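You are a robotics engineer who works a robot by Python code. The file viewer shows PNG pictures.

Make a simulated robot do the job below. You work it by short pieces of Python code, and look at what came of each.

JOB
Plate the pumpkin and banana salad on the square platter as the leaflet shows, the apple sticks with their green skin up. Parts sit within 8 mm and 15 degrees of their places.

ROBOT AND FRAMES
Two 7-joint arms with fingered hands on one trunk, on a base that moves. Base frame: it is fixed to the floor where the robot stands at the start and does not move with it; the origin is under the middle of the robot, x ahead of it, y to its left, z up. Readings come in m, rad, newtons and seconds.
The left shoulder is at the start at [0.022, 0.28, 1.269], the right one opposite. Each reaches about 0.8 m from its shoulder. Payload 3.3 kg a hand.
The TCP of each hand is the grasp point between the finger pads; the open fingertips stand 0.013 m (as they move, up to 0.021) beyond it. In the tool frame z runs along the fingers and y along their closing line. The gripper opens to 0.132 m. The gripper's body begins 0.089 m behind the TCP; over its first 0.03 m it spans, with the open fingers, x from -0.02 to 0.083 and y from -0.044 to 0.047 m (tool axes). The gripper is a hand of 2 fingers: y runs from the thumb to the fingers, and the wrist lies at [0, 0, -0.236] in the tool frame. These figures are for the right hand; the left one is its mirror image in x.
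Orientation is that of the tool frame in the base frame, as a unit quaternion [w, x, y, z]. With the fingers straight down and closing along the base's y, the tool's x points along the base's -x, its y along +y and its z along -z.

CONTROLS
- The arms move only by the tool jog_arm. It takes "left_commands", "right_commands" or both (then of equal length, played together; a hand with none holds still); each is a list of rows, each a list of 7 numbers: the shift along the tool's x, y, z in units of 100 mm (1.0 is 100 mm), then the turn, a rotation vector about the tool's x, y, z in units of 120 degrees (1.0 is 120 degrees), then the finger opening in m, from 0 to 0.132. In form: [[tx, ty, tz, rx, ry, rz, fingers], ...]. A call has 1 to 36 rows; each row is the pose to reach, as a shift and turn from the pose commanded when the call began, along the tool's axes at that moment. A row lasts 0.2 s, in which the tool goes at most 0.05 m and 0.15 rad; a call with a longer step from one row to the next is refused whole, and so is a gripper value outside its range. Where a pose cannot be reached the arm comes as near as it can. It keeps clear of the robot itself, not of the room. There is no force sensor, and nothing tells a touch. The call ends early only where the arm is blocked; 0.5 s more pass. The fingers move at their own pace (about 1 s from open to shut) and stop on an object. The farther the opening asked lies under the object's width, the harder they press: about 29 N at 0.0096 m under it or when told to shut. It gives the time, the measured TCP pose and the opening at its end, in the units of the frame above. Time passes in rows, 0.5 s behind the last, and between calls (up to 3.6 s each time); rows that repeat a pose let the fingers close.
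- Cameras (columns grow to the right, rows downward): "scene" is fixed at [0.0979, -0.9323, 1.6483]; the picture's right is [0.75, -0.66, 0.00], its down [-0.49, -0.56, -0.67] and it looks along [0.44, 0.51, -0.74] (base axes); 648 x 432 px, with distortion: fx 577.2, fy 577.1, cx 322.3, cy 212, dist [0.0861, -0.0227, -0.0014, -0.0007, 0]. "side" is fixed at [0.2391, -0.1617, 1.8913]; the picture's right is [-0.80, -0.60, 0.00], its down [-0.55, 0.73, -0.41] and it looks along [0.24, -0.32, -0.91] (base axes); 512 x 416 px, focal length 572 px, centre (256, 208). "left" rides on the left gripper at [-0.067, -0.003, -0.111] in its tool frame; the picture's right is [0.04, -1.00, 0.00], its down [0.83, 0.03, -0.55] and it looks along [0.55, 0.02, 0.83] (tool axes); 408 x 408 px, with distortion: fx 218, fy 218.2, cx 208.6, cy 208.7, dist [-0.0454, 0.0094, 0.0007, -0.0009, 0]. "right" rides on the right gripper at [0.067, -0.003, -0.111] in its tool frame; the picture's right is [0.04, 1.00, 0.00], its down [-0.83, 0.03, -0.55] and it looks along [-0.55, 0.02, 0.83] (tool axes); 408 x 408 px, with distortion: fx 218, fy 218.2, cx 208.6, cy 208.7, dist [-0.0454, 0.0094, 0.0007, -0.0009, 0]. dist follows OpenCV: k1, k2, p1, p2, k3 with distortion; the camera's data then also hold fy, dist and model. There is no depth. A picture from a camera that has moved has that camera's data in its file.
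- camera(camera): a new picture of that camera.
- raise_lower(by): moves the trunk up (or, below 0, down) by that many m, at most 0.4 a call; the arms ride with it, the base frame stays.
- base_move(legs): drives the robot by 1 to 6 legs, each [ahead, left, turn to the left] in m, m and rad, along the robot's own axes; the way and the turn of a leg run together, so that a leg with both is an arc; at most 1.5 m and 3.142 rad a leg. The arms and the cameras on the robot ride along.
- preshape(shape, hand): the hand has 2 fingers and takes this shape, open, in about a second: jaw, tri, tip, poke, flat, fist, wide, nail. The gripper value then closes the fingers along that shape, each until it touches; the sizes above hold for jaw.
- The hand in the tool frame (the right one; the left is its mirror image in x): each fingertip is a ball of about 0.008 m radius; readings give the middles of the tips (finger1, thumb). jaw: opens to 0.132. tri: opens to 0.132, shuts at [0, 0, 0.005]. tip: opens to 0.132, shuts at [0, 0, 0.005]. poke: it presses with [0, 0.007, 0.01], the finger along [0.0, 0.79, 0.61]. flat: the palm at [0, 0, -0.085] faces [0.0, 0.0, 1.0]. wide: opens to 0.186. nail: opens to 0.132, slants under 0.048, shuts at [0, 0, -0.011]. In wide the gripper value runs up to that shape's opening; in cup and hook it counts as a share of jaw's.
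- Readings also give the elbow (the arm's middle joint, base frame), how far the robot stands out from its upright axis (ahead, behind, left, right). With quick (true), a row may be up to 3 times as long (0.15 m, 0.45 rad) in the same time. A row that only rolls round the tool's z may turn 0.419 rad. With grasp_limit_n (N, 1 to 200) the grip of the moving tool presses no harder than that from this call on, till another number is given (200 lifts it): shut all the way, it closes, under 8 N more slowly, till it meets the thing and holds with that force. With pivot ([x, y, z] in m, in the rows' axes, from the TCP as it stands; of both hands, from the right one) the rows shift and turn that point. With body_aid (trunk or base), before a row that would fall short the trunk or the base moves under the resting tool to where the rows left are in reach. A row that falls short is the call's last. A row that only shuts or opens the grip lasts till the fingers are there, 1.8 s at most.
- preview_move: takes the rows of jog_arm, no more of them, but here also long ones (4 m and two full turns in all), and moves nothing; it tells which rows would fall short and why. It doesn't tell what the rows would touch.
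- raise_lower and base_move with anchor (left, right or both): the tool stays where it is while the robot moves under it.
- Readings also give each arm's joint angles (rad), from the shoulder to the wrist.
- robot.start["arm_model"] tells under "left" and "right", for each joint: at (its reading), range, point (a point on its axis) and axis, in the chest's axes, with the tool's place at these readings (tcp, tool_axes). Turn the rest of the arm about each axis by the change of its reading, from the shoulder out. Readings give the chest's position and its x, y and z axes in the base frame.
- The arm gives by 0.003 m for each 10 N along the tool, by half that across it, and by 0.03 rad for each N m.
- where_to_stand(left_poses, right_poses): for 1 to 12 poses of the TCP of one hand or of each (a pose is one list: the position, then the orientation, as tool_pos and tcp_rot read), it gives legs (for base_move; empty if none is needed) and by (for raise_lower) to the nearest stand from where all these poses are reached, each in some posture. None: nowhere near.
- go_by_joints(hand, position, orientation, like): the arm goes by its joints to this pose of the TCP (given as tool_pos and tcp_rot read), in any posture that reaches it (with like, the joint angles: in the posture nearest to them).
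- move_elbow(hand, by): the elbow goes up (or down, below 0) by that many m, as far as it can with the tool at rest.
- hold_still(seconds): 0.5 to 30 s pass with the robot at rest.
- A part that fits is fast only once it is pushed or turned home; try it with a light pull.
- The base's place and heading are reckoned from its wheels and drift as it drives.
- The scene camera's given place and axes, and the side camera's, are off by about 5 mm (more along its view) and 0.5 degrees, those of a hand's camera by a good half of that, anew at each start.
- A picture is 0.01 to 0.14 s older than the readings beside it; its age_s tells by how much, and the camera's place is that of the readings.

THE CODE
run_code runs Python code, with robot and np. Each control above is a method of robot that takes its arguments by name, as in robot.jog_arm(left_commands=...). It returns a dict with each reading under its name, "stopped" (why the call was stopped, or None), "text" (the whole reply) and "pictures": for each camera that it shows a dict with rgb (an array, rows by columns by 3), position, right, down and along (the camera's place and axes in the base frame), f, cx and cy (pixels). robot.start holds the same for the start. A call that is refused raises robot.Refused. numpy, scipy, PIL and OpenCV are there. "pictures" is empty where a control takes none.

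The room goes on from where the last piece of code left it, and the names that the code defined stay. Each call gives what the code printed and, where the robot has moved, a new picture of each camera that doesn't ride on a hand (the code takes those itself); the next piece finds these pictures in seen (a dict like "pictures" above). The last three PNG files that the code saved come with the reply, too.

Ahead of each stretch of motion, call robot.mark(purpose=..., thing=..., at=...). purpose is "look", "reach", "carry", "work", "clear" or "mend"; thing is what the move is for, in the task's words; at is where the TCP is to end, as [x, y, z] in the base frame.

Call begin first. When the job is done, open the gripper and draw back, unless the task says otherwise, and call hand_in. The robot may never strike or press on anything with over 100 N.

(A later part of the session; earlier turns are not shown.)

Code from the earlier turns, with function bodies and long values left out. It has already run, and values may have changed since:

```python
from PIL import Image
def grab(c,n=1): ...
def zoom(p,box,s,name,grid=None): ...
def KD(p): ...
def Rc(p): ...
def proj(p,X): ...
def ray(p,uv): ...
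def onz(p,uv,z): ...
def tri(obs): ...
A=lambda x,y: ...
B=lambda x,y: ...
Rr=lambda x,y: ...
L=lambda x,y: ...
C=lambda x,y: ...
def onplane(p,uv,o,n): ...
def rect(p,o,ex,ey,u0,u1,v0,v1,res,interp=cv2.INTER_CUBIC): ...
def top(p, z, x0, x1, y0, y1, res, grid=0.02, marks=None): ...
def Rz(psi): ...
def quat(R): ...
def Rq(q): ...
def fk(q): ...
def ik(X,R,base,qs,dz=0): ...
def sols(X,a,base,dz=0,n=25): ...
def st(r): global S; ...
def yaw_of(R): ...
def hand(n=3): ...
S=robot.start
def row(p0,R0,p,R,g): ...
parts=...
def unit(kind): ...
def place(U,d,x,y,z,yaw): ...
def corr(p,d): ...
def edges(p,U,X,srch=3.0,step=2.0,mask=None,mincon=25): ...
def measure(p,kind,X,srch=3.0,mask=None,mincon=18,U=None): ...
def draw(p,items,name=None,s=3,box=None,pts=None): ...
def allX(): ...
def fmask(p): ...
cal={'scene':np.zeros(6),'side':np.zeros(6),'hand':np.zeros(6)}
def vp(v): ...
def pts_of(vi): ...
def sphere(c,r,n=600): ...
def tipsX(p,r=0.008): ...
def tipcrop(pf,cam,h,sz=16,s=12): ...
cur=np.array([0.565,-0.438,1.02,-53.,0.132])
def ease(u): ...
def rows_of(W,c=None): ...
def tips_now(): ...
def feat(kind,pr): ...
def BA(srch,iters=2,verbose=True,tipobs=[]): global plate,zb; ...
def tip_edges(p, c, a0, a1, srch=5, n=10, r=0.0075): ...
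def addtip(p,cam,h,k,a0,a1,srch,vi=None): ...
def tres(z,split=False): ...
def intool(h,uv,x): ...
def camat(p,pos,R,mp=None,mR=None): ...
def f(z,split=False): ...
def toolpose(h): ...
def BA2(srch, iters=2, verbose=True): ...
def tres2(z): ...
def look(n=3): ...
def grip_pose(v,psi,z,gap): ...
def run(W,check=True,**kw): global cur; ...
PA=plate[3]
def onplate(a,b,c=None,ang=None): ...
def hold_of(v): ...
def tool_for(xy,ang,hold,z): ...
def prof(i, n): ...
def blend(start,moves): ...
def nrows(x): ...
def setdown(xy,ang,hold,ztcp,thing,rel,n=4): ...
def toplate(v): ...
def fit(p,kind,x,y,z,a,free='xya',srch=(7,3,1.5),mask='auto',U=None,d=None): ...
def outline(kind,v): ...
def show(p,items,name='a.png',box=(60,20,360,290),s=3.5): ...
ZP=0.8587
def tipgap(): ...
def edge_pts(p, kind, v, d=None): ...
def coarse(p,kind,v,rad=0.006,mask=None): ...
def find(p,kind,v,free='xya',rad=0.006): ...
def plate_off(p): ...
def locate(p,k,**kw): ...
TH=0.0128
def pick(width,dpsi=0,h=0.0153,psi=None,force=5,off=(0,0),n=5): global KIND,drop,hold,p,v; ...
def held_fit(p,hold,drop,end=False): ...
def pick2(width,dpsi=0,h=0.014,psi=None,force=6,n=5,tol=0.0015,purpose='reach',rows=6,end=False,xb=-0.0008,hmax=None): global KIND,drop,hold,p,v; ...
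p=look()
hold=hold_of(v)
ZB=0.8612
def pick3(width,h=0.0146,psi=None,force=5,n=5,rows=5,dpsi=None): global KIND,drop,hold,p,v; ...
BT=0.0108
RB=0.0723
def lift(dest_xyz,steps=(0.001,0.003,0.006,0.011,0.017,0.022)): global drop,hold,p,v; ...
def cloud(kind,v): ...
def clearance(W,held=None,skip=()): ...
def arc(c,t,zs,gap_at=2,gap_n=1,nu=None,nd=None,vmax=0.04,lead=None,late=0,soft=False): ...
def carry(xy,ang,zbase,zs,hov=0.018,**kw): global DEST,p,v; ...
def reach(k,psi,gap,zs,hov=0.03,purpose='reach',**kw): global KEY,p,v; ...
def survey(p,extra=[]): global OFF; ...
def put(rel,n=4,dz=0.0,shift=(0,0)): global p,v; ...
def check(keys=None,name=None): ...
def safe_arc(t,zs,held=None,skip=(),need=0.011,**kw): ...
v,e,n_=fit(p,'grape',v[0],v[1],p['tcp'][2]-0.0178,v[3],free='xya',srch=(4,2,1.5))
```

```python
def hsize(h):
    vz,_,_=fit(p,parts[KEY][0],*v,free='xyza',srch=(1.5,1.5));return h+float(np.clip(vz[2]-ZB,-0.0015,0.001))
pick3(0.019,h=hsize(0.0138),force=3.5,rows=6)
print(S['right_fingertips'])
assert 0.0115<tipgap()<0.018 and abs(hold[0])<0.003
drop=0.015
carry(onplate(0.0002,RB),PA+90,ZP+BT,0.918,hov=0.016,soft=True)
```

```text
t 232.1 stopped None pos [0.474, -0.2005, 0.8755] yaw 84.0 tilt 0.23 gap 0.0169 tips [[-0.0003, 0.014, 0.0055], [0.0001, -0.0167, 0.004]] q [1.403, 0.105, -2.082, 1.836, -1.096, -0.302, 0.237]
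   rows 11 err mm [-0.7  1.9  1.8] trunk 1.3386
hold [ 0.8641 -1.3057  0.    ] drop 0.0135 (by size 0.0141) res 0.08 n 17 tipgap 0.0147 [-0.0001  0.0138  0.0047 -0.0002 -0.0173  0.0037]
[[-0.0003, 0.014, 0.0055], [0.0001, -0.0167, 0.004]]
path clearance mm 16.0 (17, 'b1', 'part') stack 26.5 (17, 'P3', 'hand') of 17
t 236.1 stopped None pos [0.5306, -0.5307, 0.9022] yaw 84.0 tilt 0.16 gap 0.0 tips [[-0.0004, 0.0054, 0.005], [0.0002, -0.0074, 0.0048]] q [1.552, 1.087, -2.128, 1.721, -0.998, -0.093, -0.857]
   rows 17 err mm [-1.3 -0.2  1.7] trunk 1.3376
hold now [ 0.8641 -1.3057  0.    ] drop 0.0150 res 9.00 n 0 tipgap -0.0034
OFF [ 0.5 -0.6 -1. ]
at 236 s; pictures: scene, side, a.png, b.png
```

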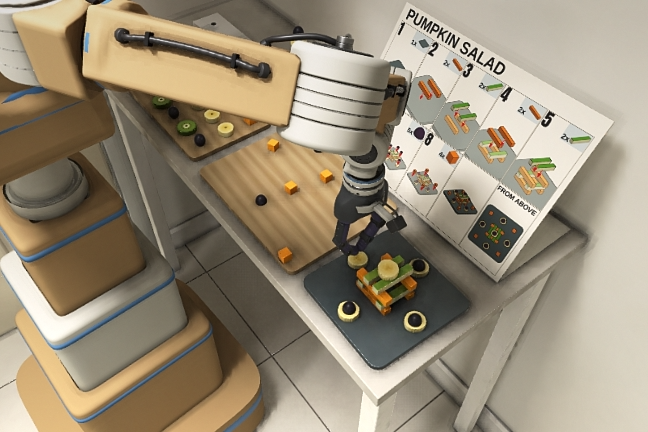

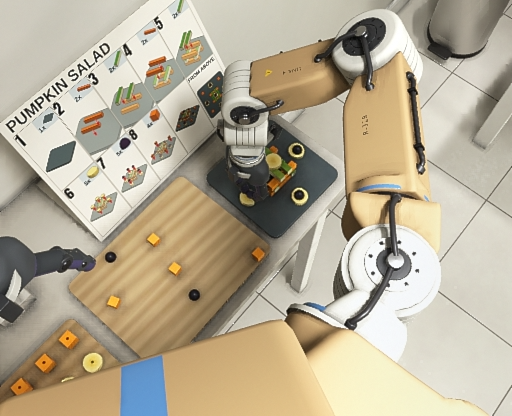

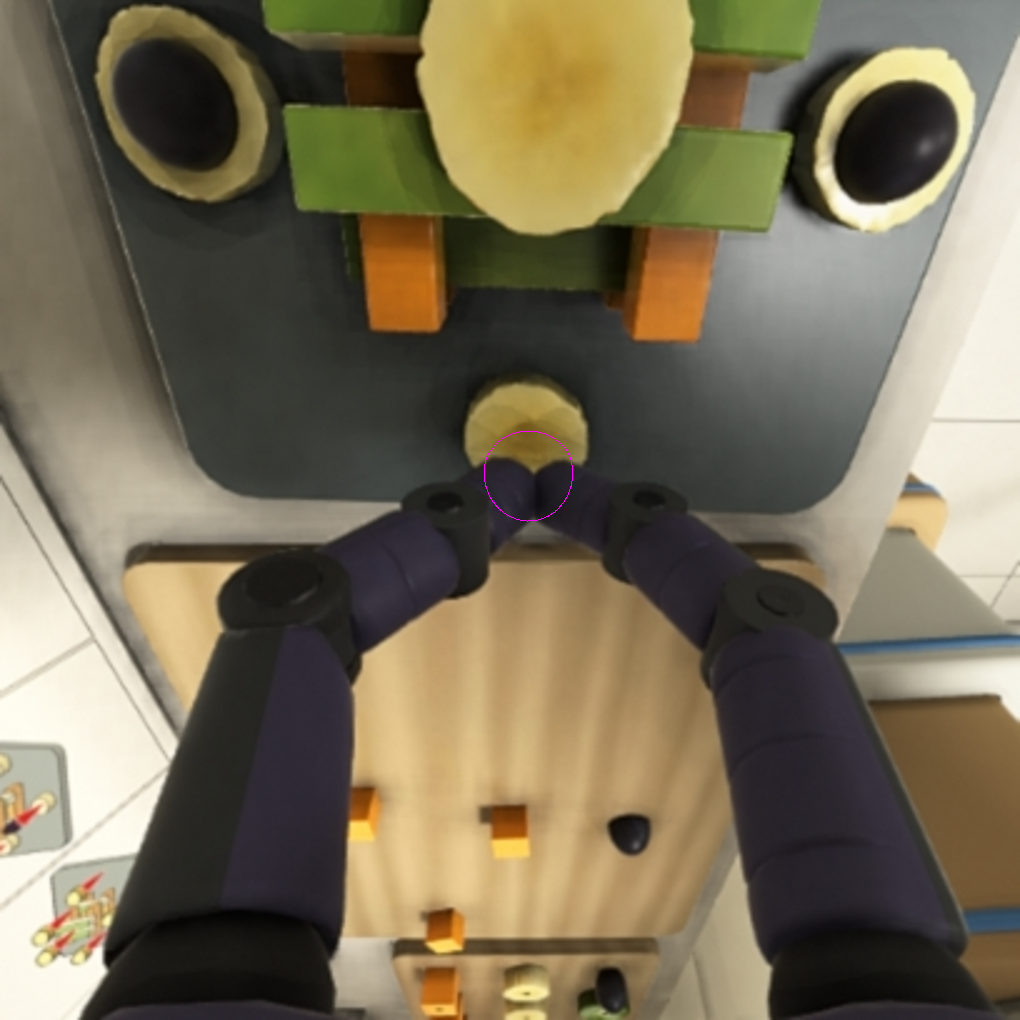

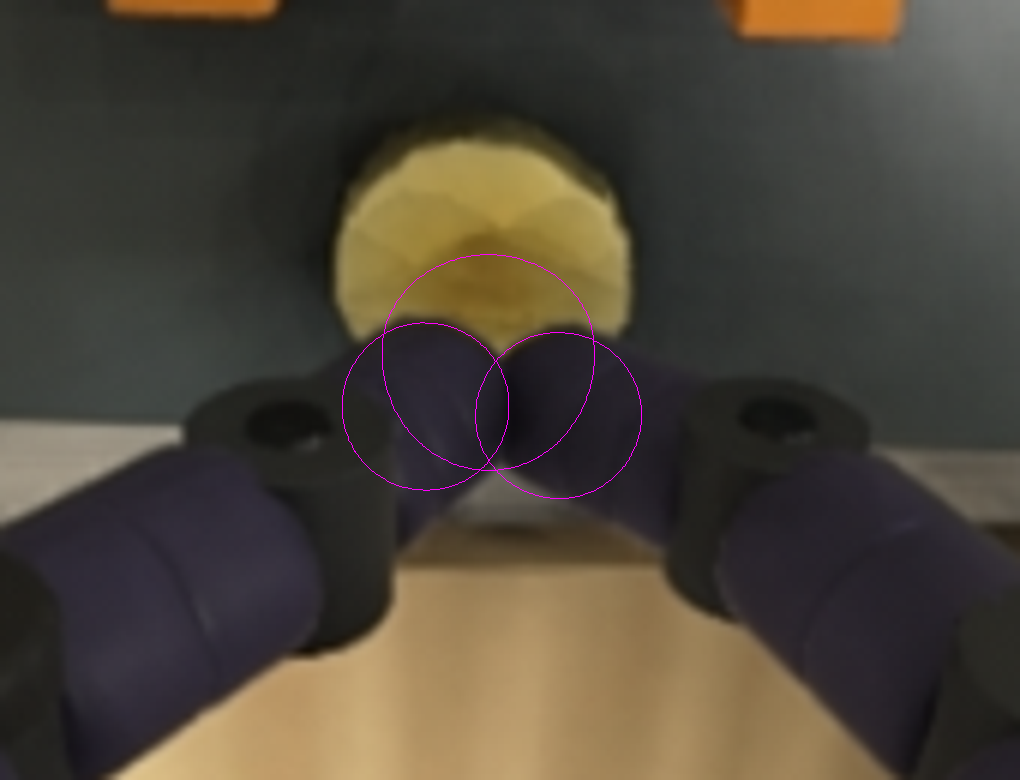

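```python
F={c:corr(grab(c,6),cal[c]) for c in['scene','side']}
X,_=tri([(F['scene'],(261,200)),(F['side'],(194.5,294.5))]);print(X)
for c in F:
    w,e,n_=find(F[c],'grape',np.array([X[0],X[1],0.8615,0]),rad=0.006);print(c,w,e,n_)
parts['g1'][1:3]=list(w[:2])
Image.fromarray(np.hstack([np.array(draw(F['scene'],[outline('grape',w)],None,12,(241,180,281,220))),np.array(draw(F['side'],[outline('grape',w)],None,12,(175,275,215,315)))])).save('b.png')
reach('g1',PA+90,0.034,0.92,purpose='mend',gap_at=3)
```

```text
[ 0.493  -0.317   0.8646]
scene [ 0.4936 -0.3163  0.8615  0.    ] 0.09626269288492724 18
side [ 0.4934 -0.3162  0.8615  0.    ] 0.05284432704061415 19
path clearance mm 17.7 (1, 'b1', 'hand') stack 27.9 (1, 'P2', 'hand') of 12
t 238.7 stopped None pos [0.4912, -0.316, 0.9051] yaw 84.0 tilt 0.16 gap 0.034 tips [[-0.0001, 0.0239, 0.0047], [0.0004, -0.0249, 0.0047]] q [1.461, 0.55, -2.009, 2.054, -1.164, -0.314, -0.003]
   rows 12 err mm [-1.5  0.1 -1.1] trunk 1.3367
[ 0.0002  0.0238  0.0052  0.0003 -0.0255  0.0052]
g1 at [ 0.4955 -0.3167  0.8612 -1.3474] moved mm [ 2.2 -0.5] deg 0.0 res 0.18 n 45
   with z free [ 0.4956 -0.3159  0.8591 -1.3474] 0.14
at 239 s; pictures: scene, side, b.png, a.png
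```

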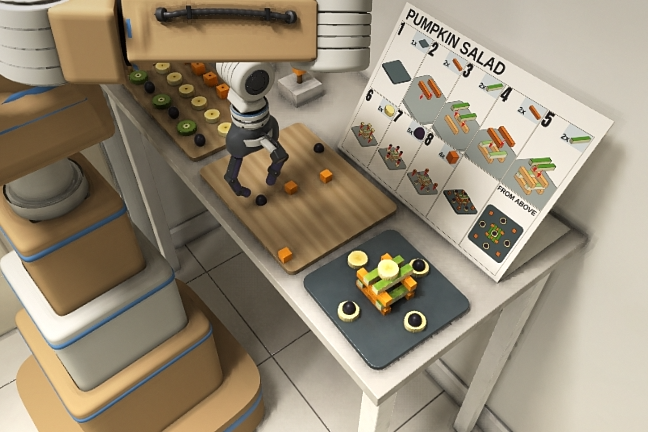

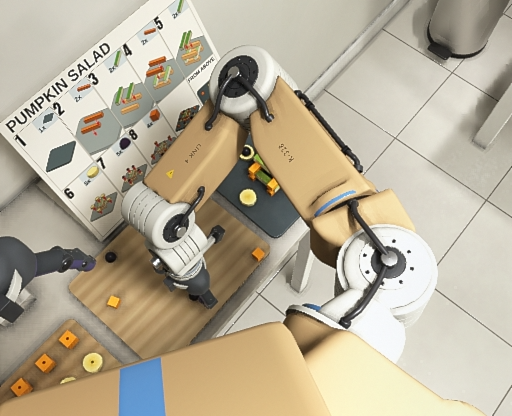

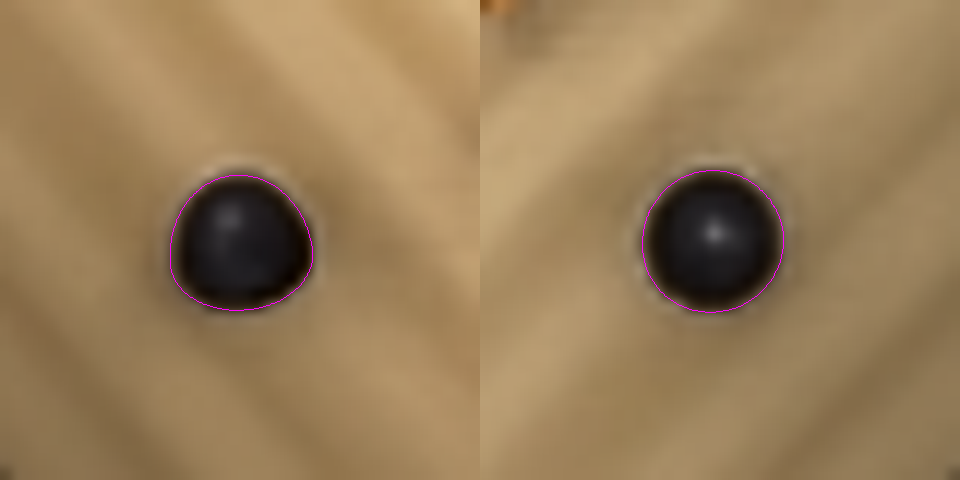

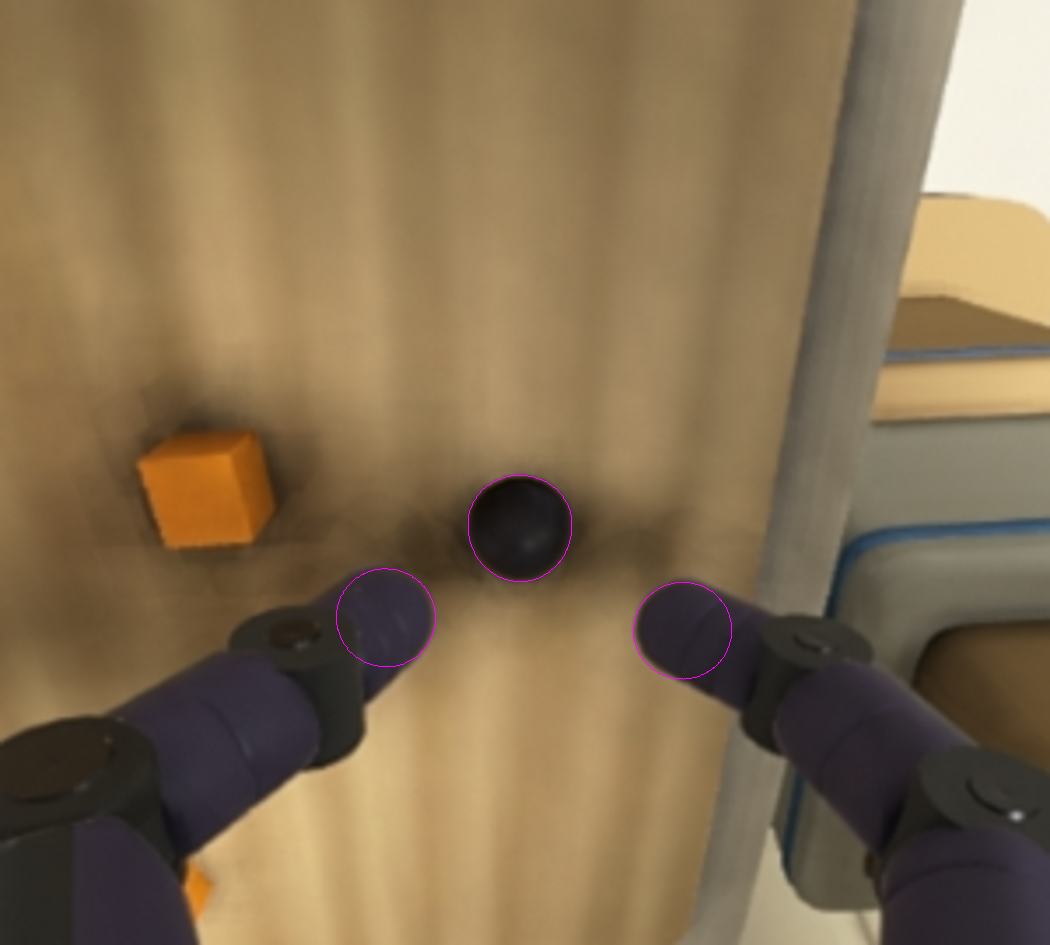

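```python
_mark=robot.mark
def pick3m(*a,**k):
    robot.mark=lambda purpose,thing,at:_mark(purpose='mend',thing=thing,at=at)
    try: pick3(*a,**k)
    finally: robot.mark=_mark
pick3m(0.019,h=0.0139,force=5.5,rows=6)
assert 0.0105<tipgap()<0.018 and abs(hold[0])<0.003
lift(np.r_[onplate(0,RB),ZP+BT+drop])
```

```text
t 241.7 stopped None pos [0.4941, -0.3173, 0.8762] yaw 84.0 tilt 0.00 gap 0.0129 tips [[0.0002, 0.0153, 0.0049], [0.0002, -0.0135, 0.005]] q [1.384, 0.543, -2.032, 1.96, -1.101, -0.36, -0.096]
   rows 11 err mm [-0.7 -0.6  1. ] trunk 1.3368
hold [-1.2069  0.5474  0.    ] drop 0.0145 (by size 0.0147) res 0.07 n 14 tipgap 0.0128 [-0.0002  0.0149  0.0052 -0.0001 -0.0142  0.0052]
t 243.2 stopped None pos [0.4936, -0.3161, 0.8978] yaw 84.0 tilt 0.16 gap 0.012 tips [[0.0002, 0.0153, 0.0049], [0.0, -0.0132, 0.0051]] q [1.454, 0.545, -2.035, 2.025, -1.129, -0.321, -0.035]
   rows 6 err mm [-1.2  0.6  0.6] trunk 1.3365
tipgap 0.011759675127685876
[-0.9654  0.9191  0.    ] by size 0.014687145316433003 0.06559856453564232 13
at 243 s; pictures: scene, side, b.png
```

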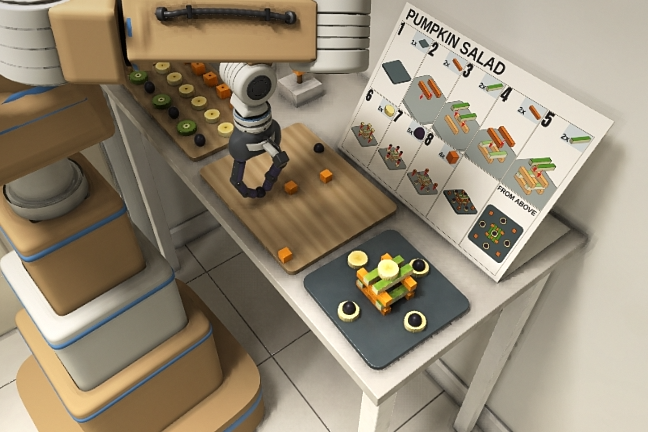

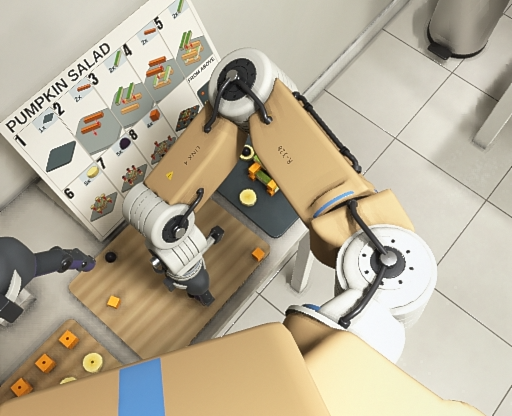

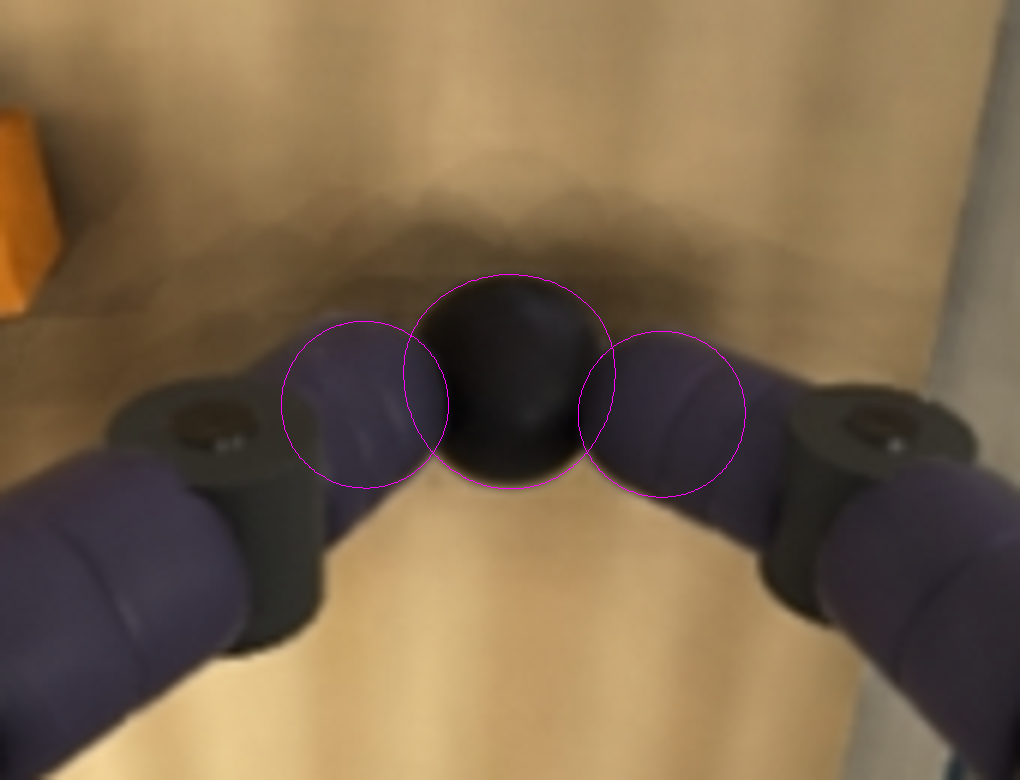

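```python
drop=0.0149
carry(onplate(0.0002,RB),PA+90,ZP+BT,0.908,hov=0.016,lead=0,vmax=0.028)
```

```text
path clearance mm 15.9 (13, 'b1', 'hand') stack 24.5 (13, 'P3', 'hand') of 13
t 246.4 stopped None pos [0.5331, -0.5326, 0.9001] yaw 84.0 tilt 0.16 gap 0.0119 tips [[0.0002, 0.0153, 0.0049], [0.0, -0.0132, 0.0051]] q [1.534, 1.089, -2.11, 1.702, -1.0, -0.091, -0.876]
   rows 13 err mm [-0.5  0.1 -0.3] trunk 1.3395
hold now [-1.1189  0.8351  0.    ] drop 0.0149 res 0.06 n 13 tipgap 0.0108
OFF [ 0.7  0.3 -0.1]
at 246 s; pictures: scene, side, a.png, b.png
```

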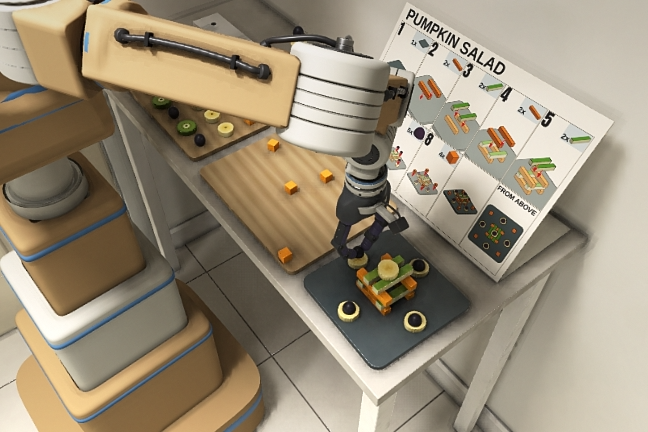

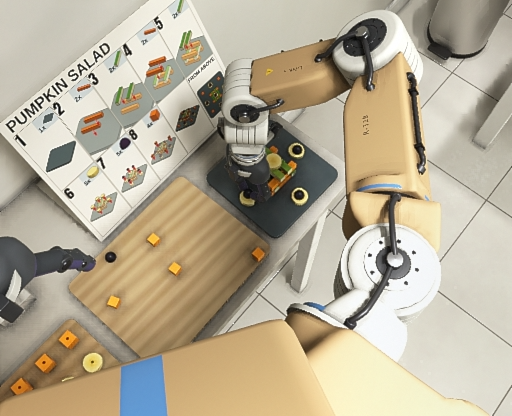

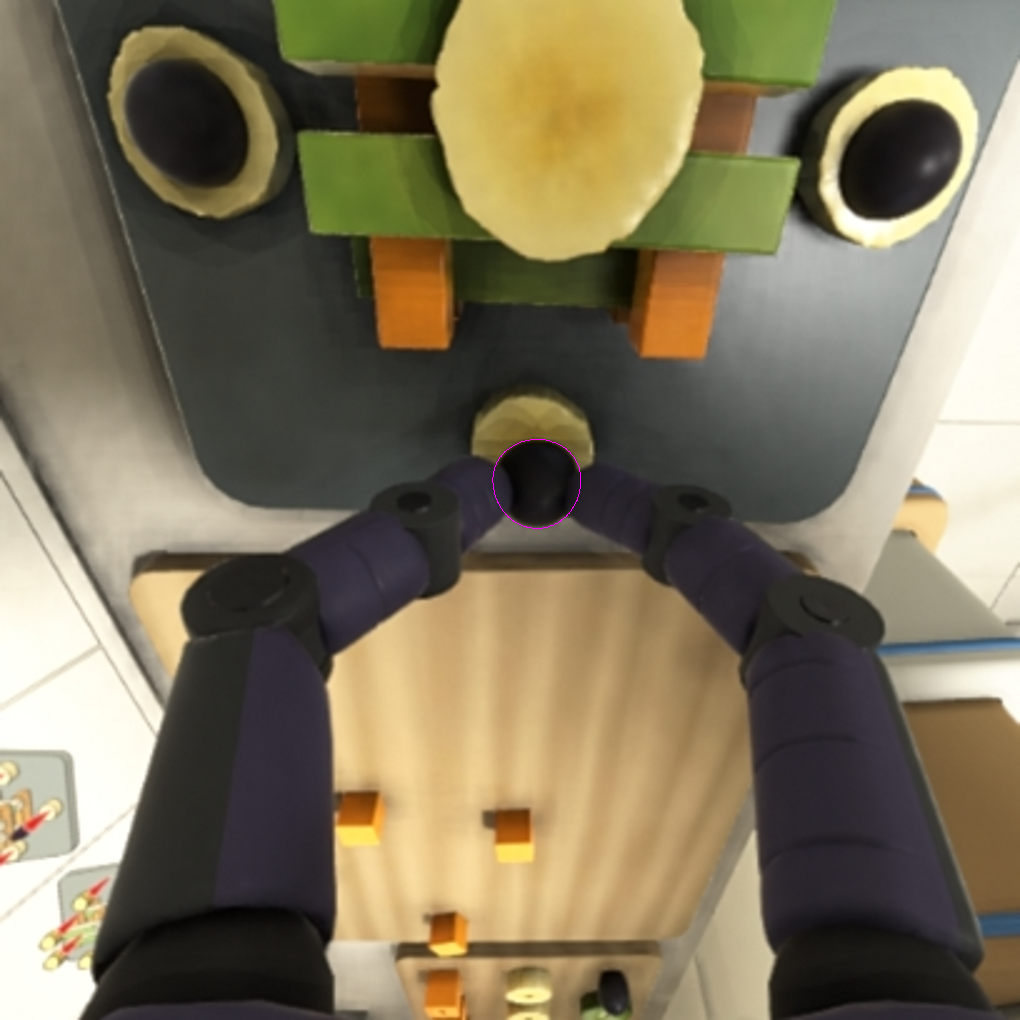

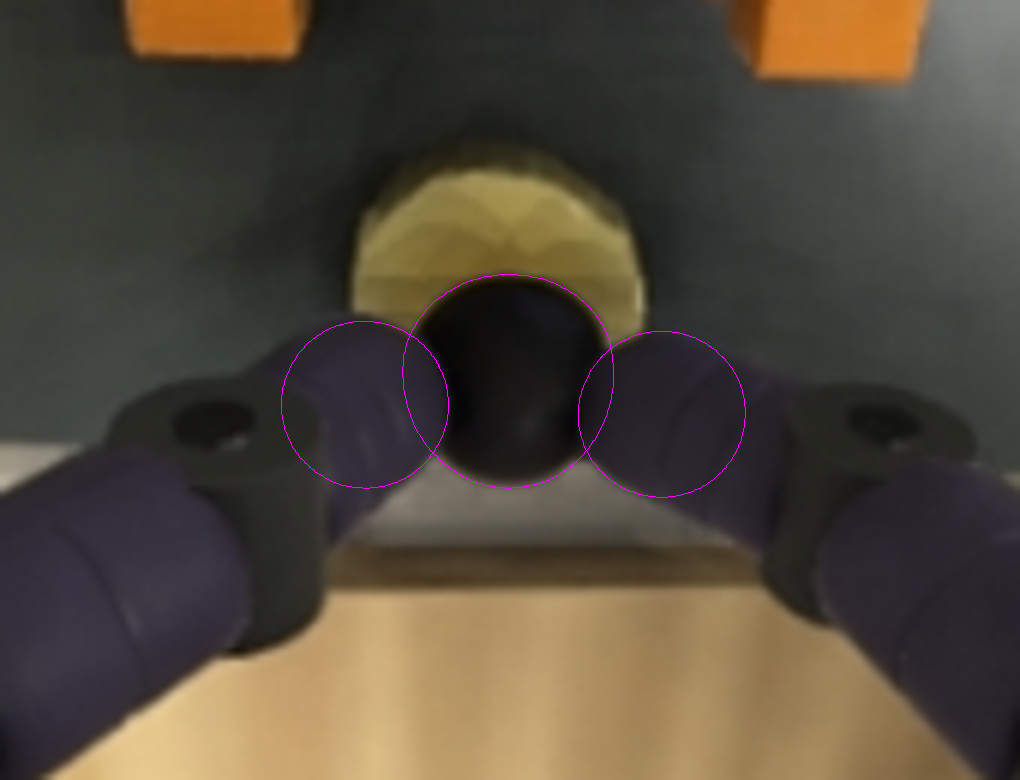

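```python
put(0.034,dz=0.0004)
reach('g5',5,0.034,0.925)
check(['b1','g1'])
```

```text
correction mm [  1.2   0.3 -15.4] 0.0
t 247.4 stopped None pos [0.5346, -0.5339, 0.8852] yaw 84.0 tilt 0.16 gap 0.0119 tips [[0.0002, 0.0153, 0.0049], [0.0, -0.0132, 0.0051]] q [1.489, 1.066, -2.112, 1.66, -0.956, -0.094, -0.89]
   rows 4 err mm [-0.2 -1.5  0.2] trunk 1.3395
t 248.5 stopped None pos [0.5343, -0.5341, 0.8849] yaw 84.0 tilt 0.00 gap 0.0378 tips [[-0.0003, 0.0264, 0.005], [-0.0001, -0.0266, 0.0054]] q [1.487, 1.066, -2.114, 1.66, -0.956, -0.094, -0.89]
   rows 1 err mm [-0.5 -1.7 -0.1] trunk 1.3394
tipgap 0.0378
OFF [ 0.6  0.5 -0.5]
placed [ 0.4 73.  10.8 90. ] 0.21 55
path clearance mm 6.1 (1, 'b1', 'hand') stack 24.1 (1, 'P2', 'hand') of 16
t 252.2 stopped None pos [0.668, -0.2771, 0.9042] yaw 4.8 tilt 0.11 gap 0.0333 tips [[0.0002, 0.0245, 0.005], [0.0002, -0.0263, 0.004]] q [1.395, 0.18, -1.82, 0.972, -1.237, 0.007, 0.733]
   rows 16 err mm [ 0.9 -0.3 -2. ] trunk 1.3372
[-0.0001  0.0249  0.0052  0.0004 -0.0262  0.0052]
g5 at [ 0.6664 -0.2789  0.8612  0.4959] moved mm [-0.8 -1.4] deg 0.0 res 0.05 n 48
   with z free [ 0.6662 -0.279   0.8615  0.4959] 0.05
b1  scene [ 0.1 72.2 90. ] (0.14,23)  side [ 8.6 72.7 90. ] (0.17,5)
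g1  scene [ 0.2 72.5 90. ] (0.06,20)  side [ 8.1 62.4 90. ] (0.16,8)
at 252 s; pictures: scene, side, c.png, a.png
```

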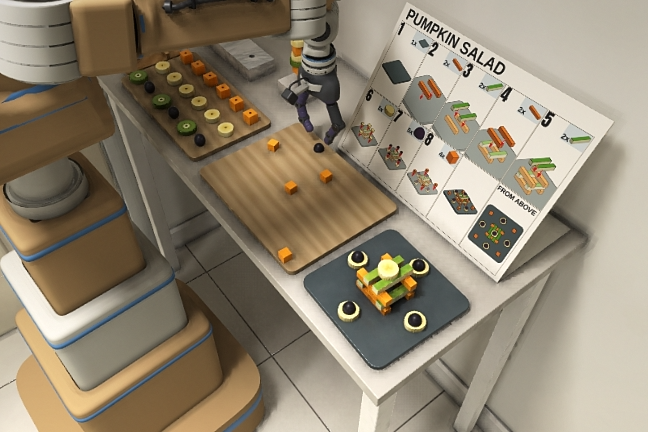

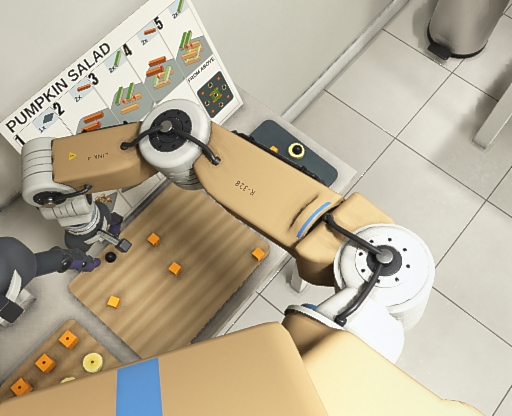

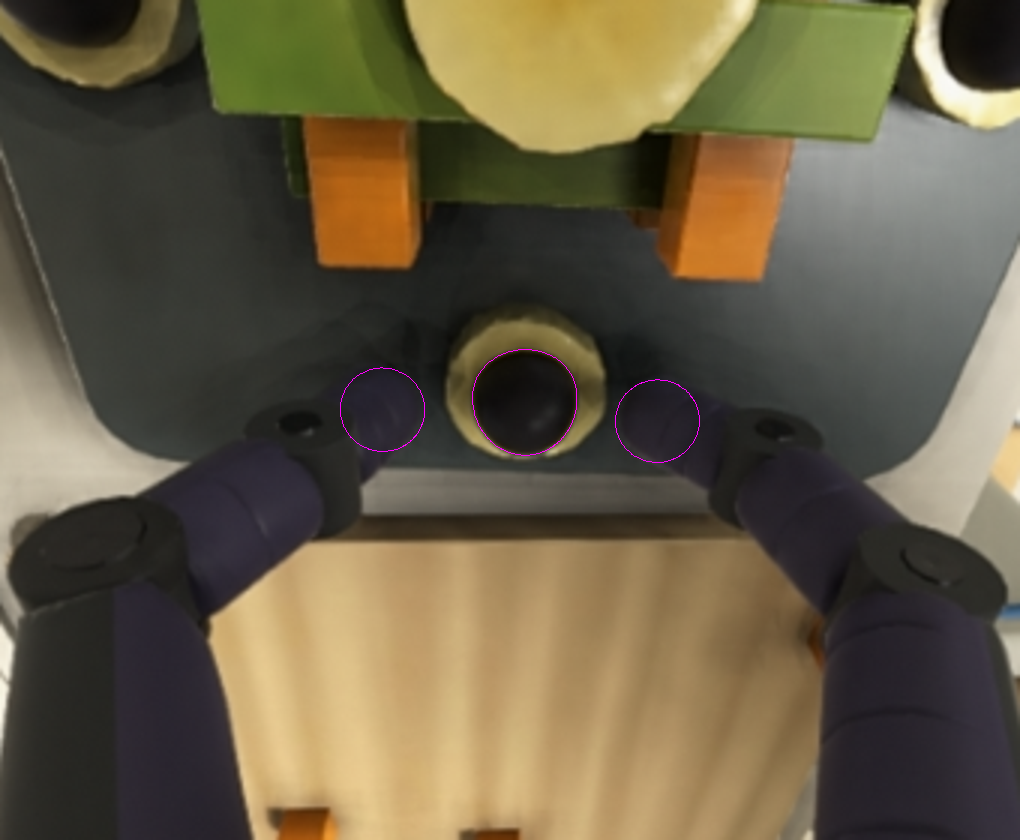

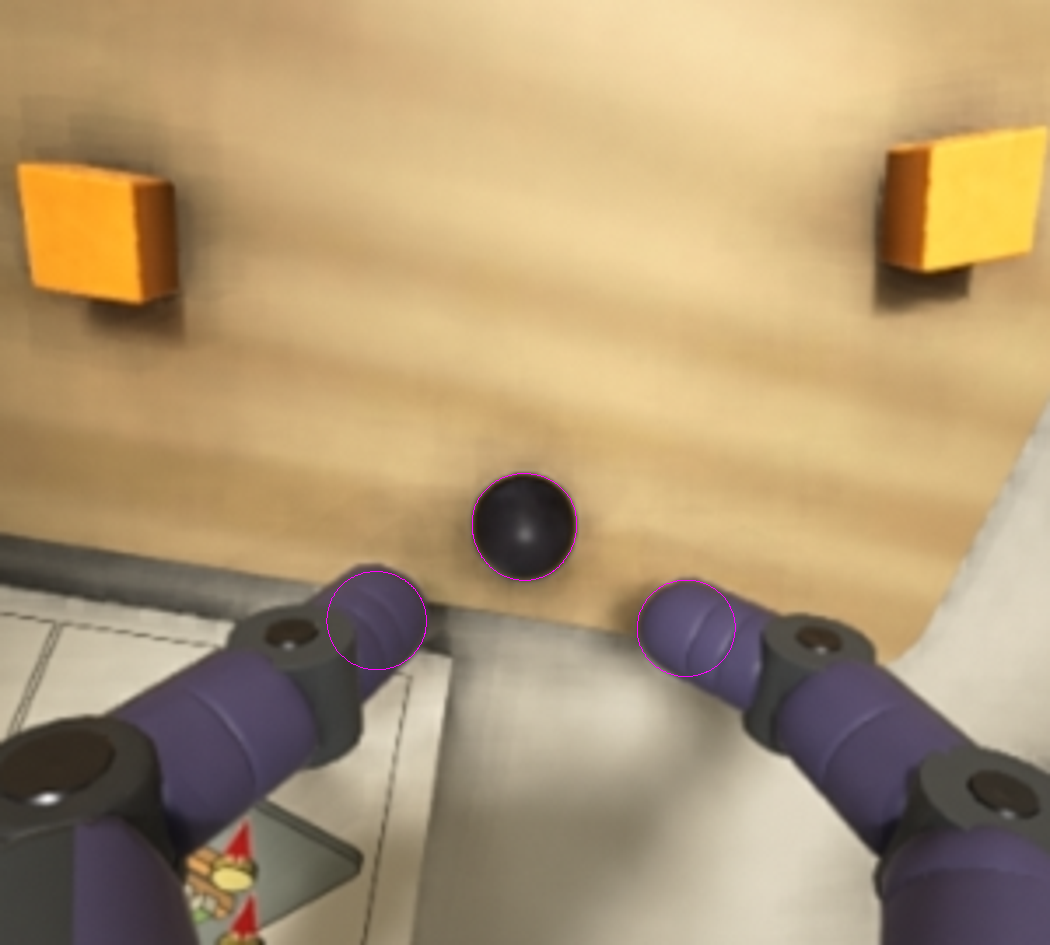

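```python
pick3(0.019,h=0.0139,force=5.5,rows=6)
assert 0.0100<tipgap()<0.018 and abs(hold[0])<0.003
ZT=ZP+4*TH+BT
lift(np.r_[onplate(0,0),ZT+drop])
assert 0.0095<tipgap()<0.0138 and abs(hold_of(v)[0]-hold[0])<0.001
drop=0.0149
carry(onplate(0.0004,0.0001),cur[3],ZT,0.958,hov=0.016,lead=0,vmax=0.03,nu=7)
```

```text
t 254.7 stopped None pos [0.6674, -0.2795, 0.8762] yaw 4.9 tilt 0.11 gap 0.0152 tips [[0.0004, 0.0156, 0.0048], [-0.0004, -0.0137, 0.0044]] q [1.335, 0.147, -1.85, 0.88, -1.176, 0.009, 0.684]
   rows 11 err mm [ 1.1 -1.3  0.4] trunk 1.3371
hold [-0.0378  0.317   0.    ] drop 0.0149 (by size 0.0153) res 0.06 n 16 tipgap 0.0128 [-0.      0.0153  0.0048 -0.0005 -0.0139  0.0038]
t 256.3 stopped None pos [0.665, -0.28, 0.8983] yaw 4.8 tilt 0.11 gap 0.0137 tips [[0.0004, 0.0156, 0.0048], [-0.0004, -0.0137, 0.0044]] q [1.379, 0.19, -1.812, 0.983, -1.23, -0.012, 0.73]
   rows 6 err mm [-1.3 -1.8  0.5] trunk 1.3372
tipgap 0.012751113472903568
[0.0381 0.374  0.    ] by size 0.01582634721910492 0.10986346797957527 16
path clearance mm 15.9 (17, 'b2', 'hand') stack 15.9 (17, 'b2', 'hand') of 17
t 260.6 stopped None pos [0.5261, -0.6045, 0.9509] yaw 4.9 tilt 0.00 gap 0.0136 tips [[0.0004, 0.0156, 0.0048], [-0.0004, -0.0137, 0.0044]] q [1.607, 1.267, -1.974, 1.616, -1.197, -0.01, 0.262]
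   rows 17 err mm [ 0.  -0.8 -0.7] trunk 1.3395
hold now [0.0156 0.1668 0.    ] drop 0.0149 res 0.14 n 16 tipgap 0.0127
OFF [-0.3 -0.6  0. ]
at 261 s; pictures: scene, side, a.png, b.png
```

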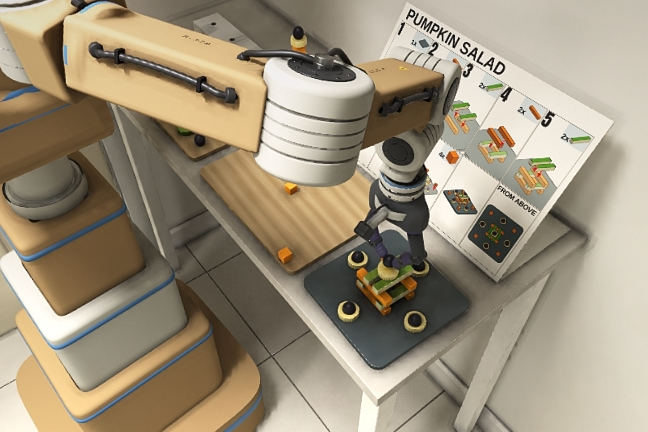

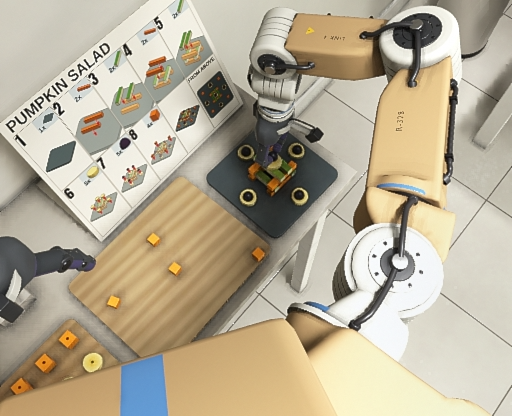

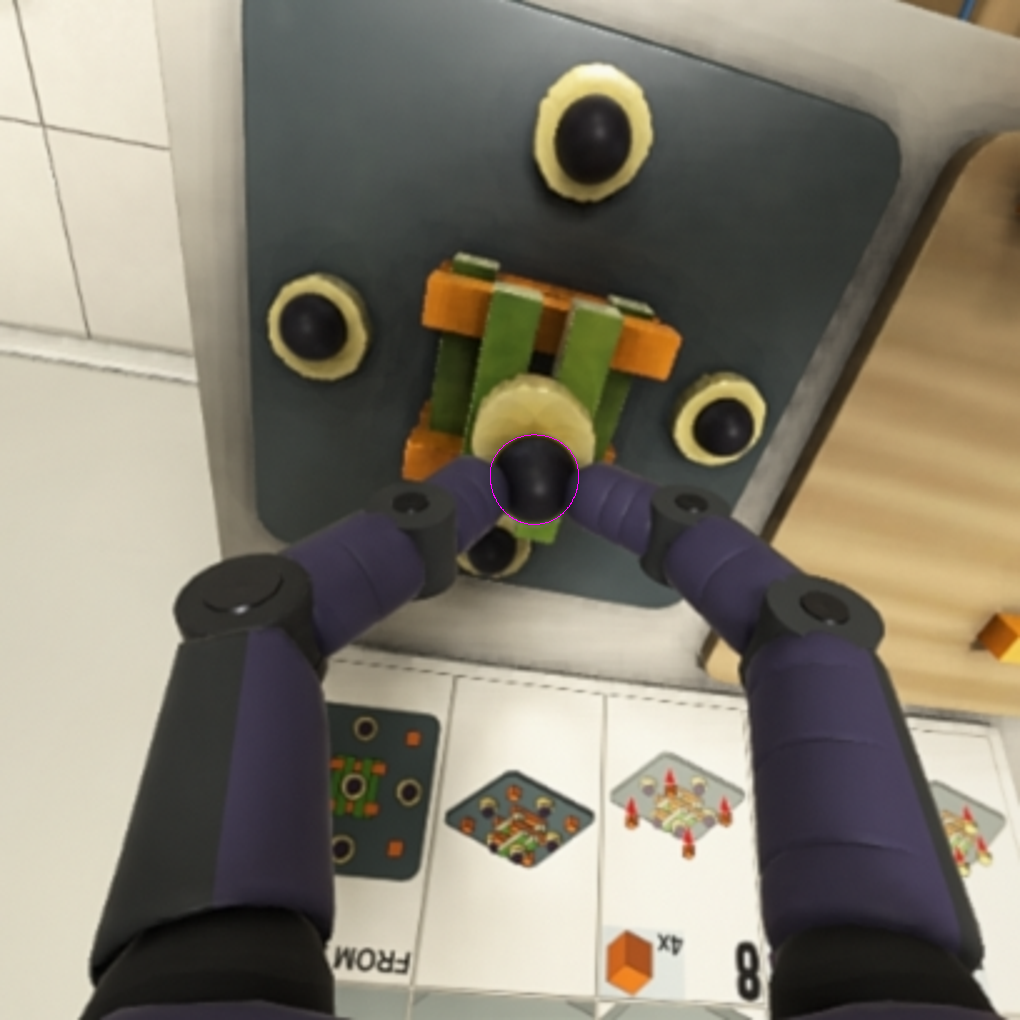

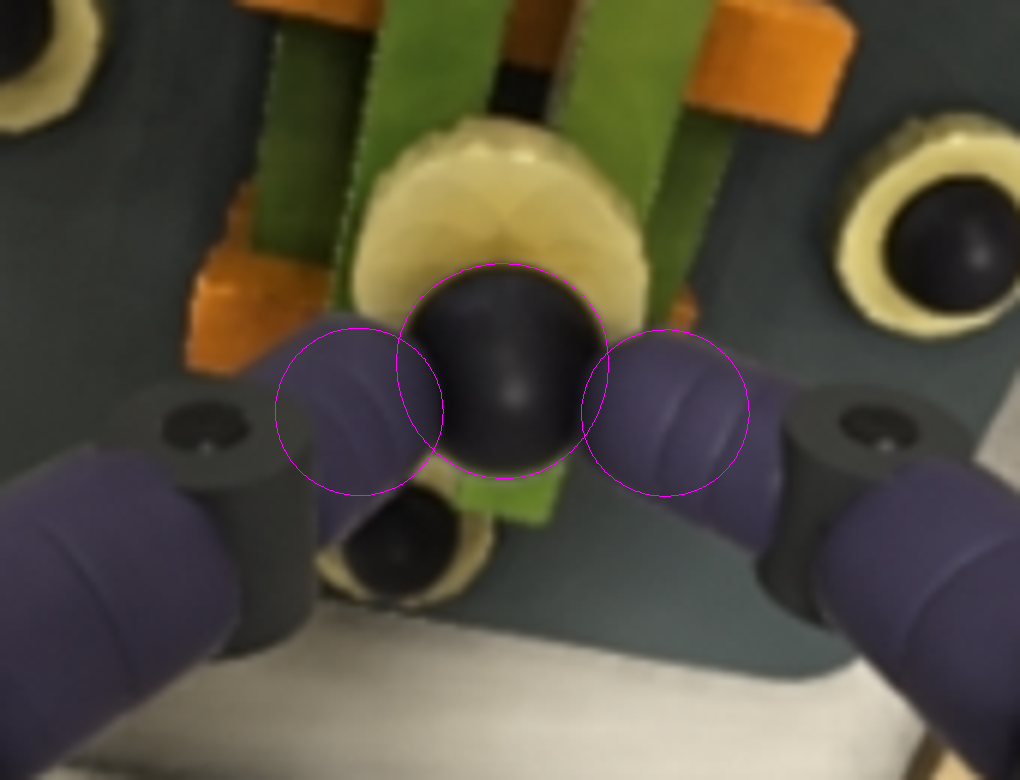

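```python
put(0.034,dz=0.0004,n=5)
reach('C2',-2.3,0.029,0.966,gap_at=5,nu=4,lead=3)
check(['b2','g5','A2','A4'])
```

```text
correction mm [ -0.3  -0.4 -15.1] 0.0
t 261.9 stopped None pos [0.5252, -0.6035, 0.9378] yaw 4.9 tilt 0.00 gap 0.0136 tips [[0.0004, 0.0156, 0.0048], [-0.0004, -0.0137, 0.0044]] q [1.567, 1.26, -1.983, 1.604, -1.15, -0.019, 0.257]
   rows 5 err mm [-0.6  0.6  1.3] trunk 1.3395
t 262.9 stopped None pos [0.5252, -0.6036, 0.938] yaw 4.9 tilt 0.00 gap 0.034 tips [[-0.0008, 0.0248, 0.0054], [-0.0001, -0.026, 0.005]] q [1.567, 1.26, -1.983, 1.604, -1.15, -0.019, 0.257]
   rows 1 err mm [-0.6  0.5  1.5] trunk 1.3395
tipgap 0.0348
OFF [ 0.4 -0.5 -1.1]
placed [ 0.7  0.2 62.  10.7] 0.37 55
path clearance mm 5.2 (1, 'b2', 'hand') stack 5.2 (1, 'b2', 'hand') of 16
t 266.5 stopped None pos [0.6206, -0.3499, 0.9052] yaw -2.3 tilt 0.16 gap 0.0294 tips [[0.0001, 0.0231, 0.0053], [0.0005, -0.0228, 0.0045]] q [1.449, 0.497, -1.911, 1.429, -1.161, -0.056, 0.979]
   rows 16 err mm [-0.5  1.  -1. ] trunk 1.3377
[ 0.      0.0229  0.0052  0.0002 -0.0231  0.0052]
C2 at [ 0.6221 -0.3534  0.8612 -2.5967] moved mm [ 1.  -1.8] deg -0.3 res 0.09 n 42
   with z free [ 0.6217 -0.3534  0.862  -2.668 ] 0.08
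b2  scene [0.2 0.8 0. ] (0.22,25)  side [-3.7 -3.   0. ] (0.24,4)
g5  scene [-0.   1.3 10.7] (0.07,22)  side [-4.1 -5.4 10.7] (9.00,0)
A2  scene [ 1.3 10.1 -0.1] (0.08,27)  side [ 5.8 16.2 -0.4] (9.00,0)
A4  scene [  2.1 -11.    0.1] (0.14,38)  side [  6.2 -13.3  -0.1] (9.00,0)
at 267 s; pictures: scene, side, c.png, a.png
```

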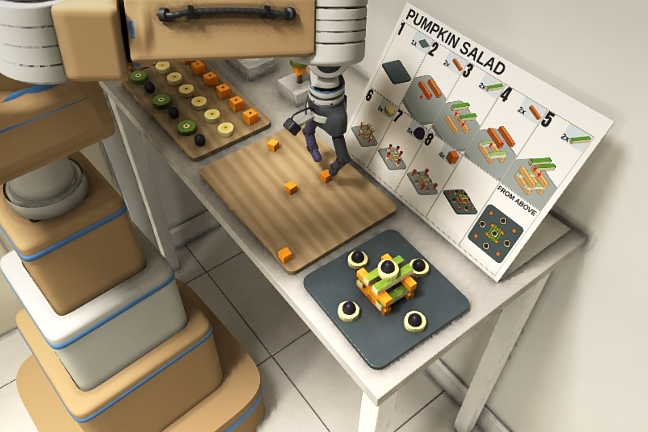

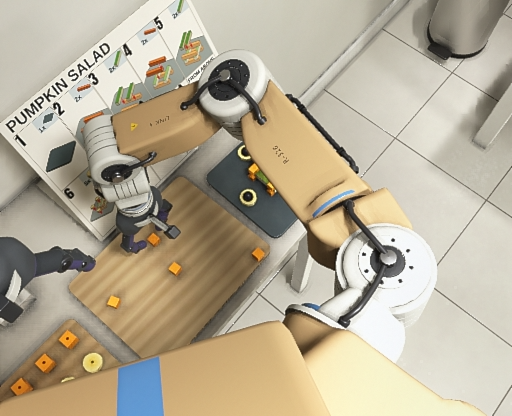

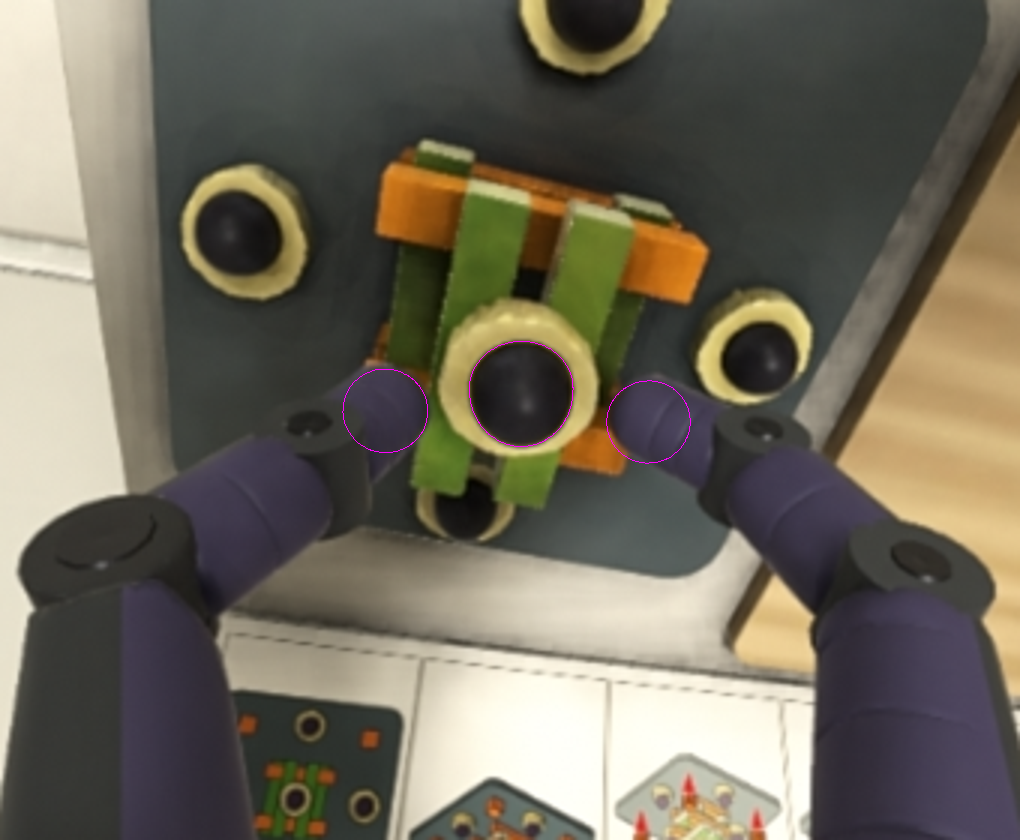

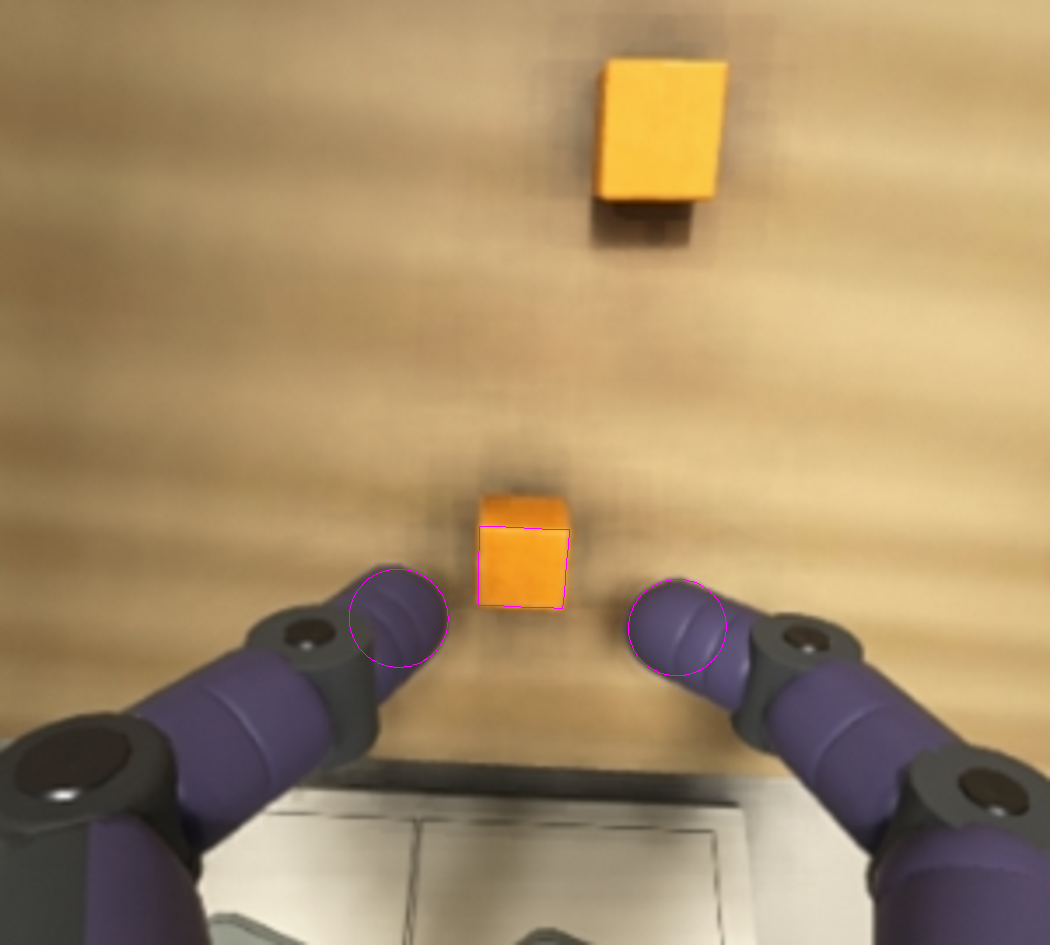

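```python
RC=0.0662
pick3(0.0157,h=0.0165,force=5.5,rows=5,dpsi=0)
assert 0.009<tipgap()<0.0138 and abs(hold[0])<0.0035 and abs(hold[2])<5
carry(onplate(RC,-RC),PA,ZP,0.922,hov=0.016,soft=True)
```

```text
t 269.5 stopped None pos [0.6223, -0.3523, 0.8778] yaw -2.6 tilt 0.23 gap 0.0114 tips [[-0.0003, 0.0163, 0.0063], [0.0005, -0.0135, 0.0051]] q [1.389, 0.476, -1.929, 1.347, -1.105, -0.066, 0.934]
   rows 10 err mm [ 0.2  0.4 -0.5] trunk 1.3377
hold [-0.9899 -0.4549  0.    ] drop 0.0171 (by size 0.0171) res 9.00 n 0 tipgap 0.0126 [-0.0002  0.0157  0.0063 -0.0005 -0.0133  0.0053]
path clearance mm 19.8 (14, 'A4', 'hand') stack 19.8 (14, 'A4', 'hand') of 17
t 274.1 stopped None pos [0.5853, -0.6781, 0.8939] yaw -5.5 tilt 0.26 gap 0.011 tips [[-0.0003, 0.0163, 0.0063], [0.0005, -0.0135, 0.0051]] q [1.384, 0.932, -2.072, 0.794, -0.997, 0.349, 0.094]
   rows 17 err mm [ 1.3 -2.8  2.1] trunk 1.3402
hold now [-0.9899 -0.4549  0.    ] drop 0.0171 res 9.00 n 0 tipgap 0.0118
OFF [-1.   1.2 -1.6]
at 274 s; pictures: scene, side, a.png, b.png
```

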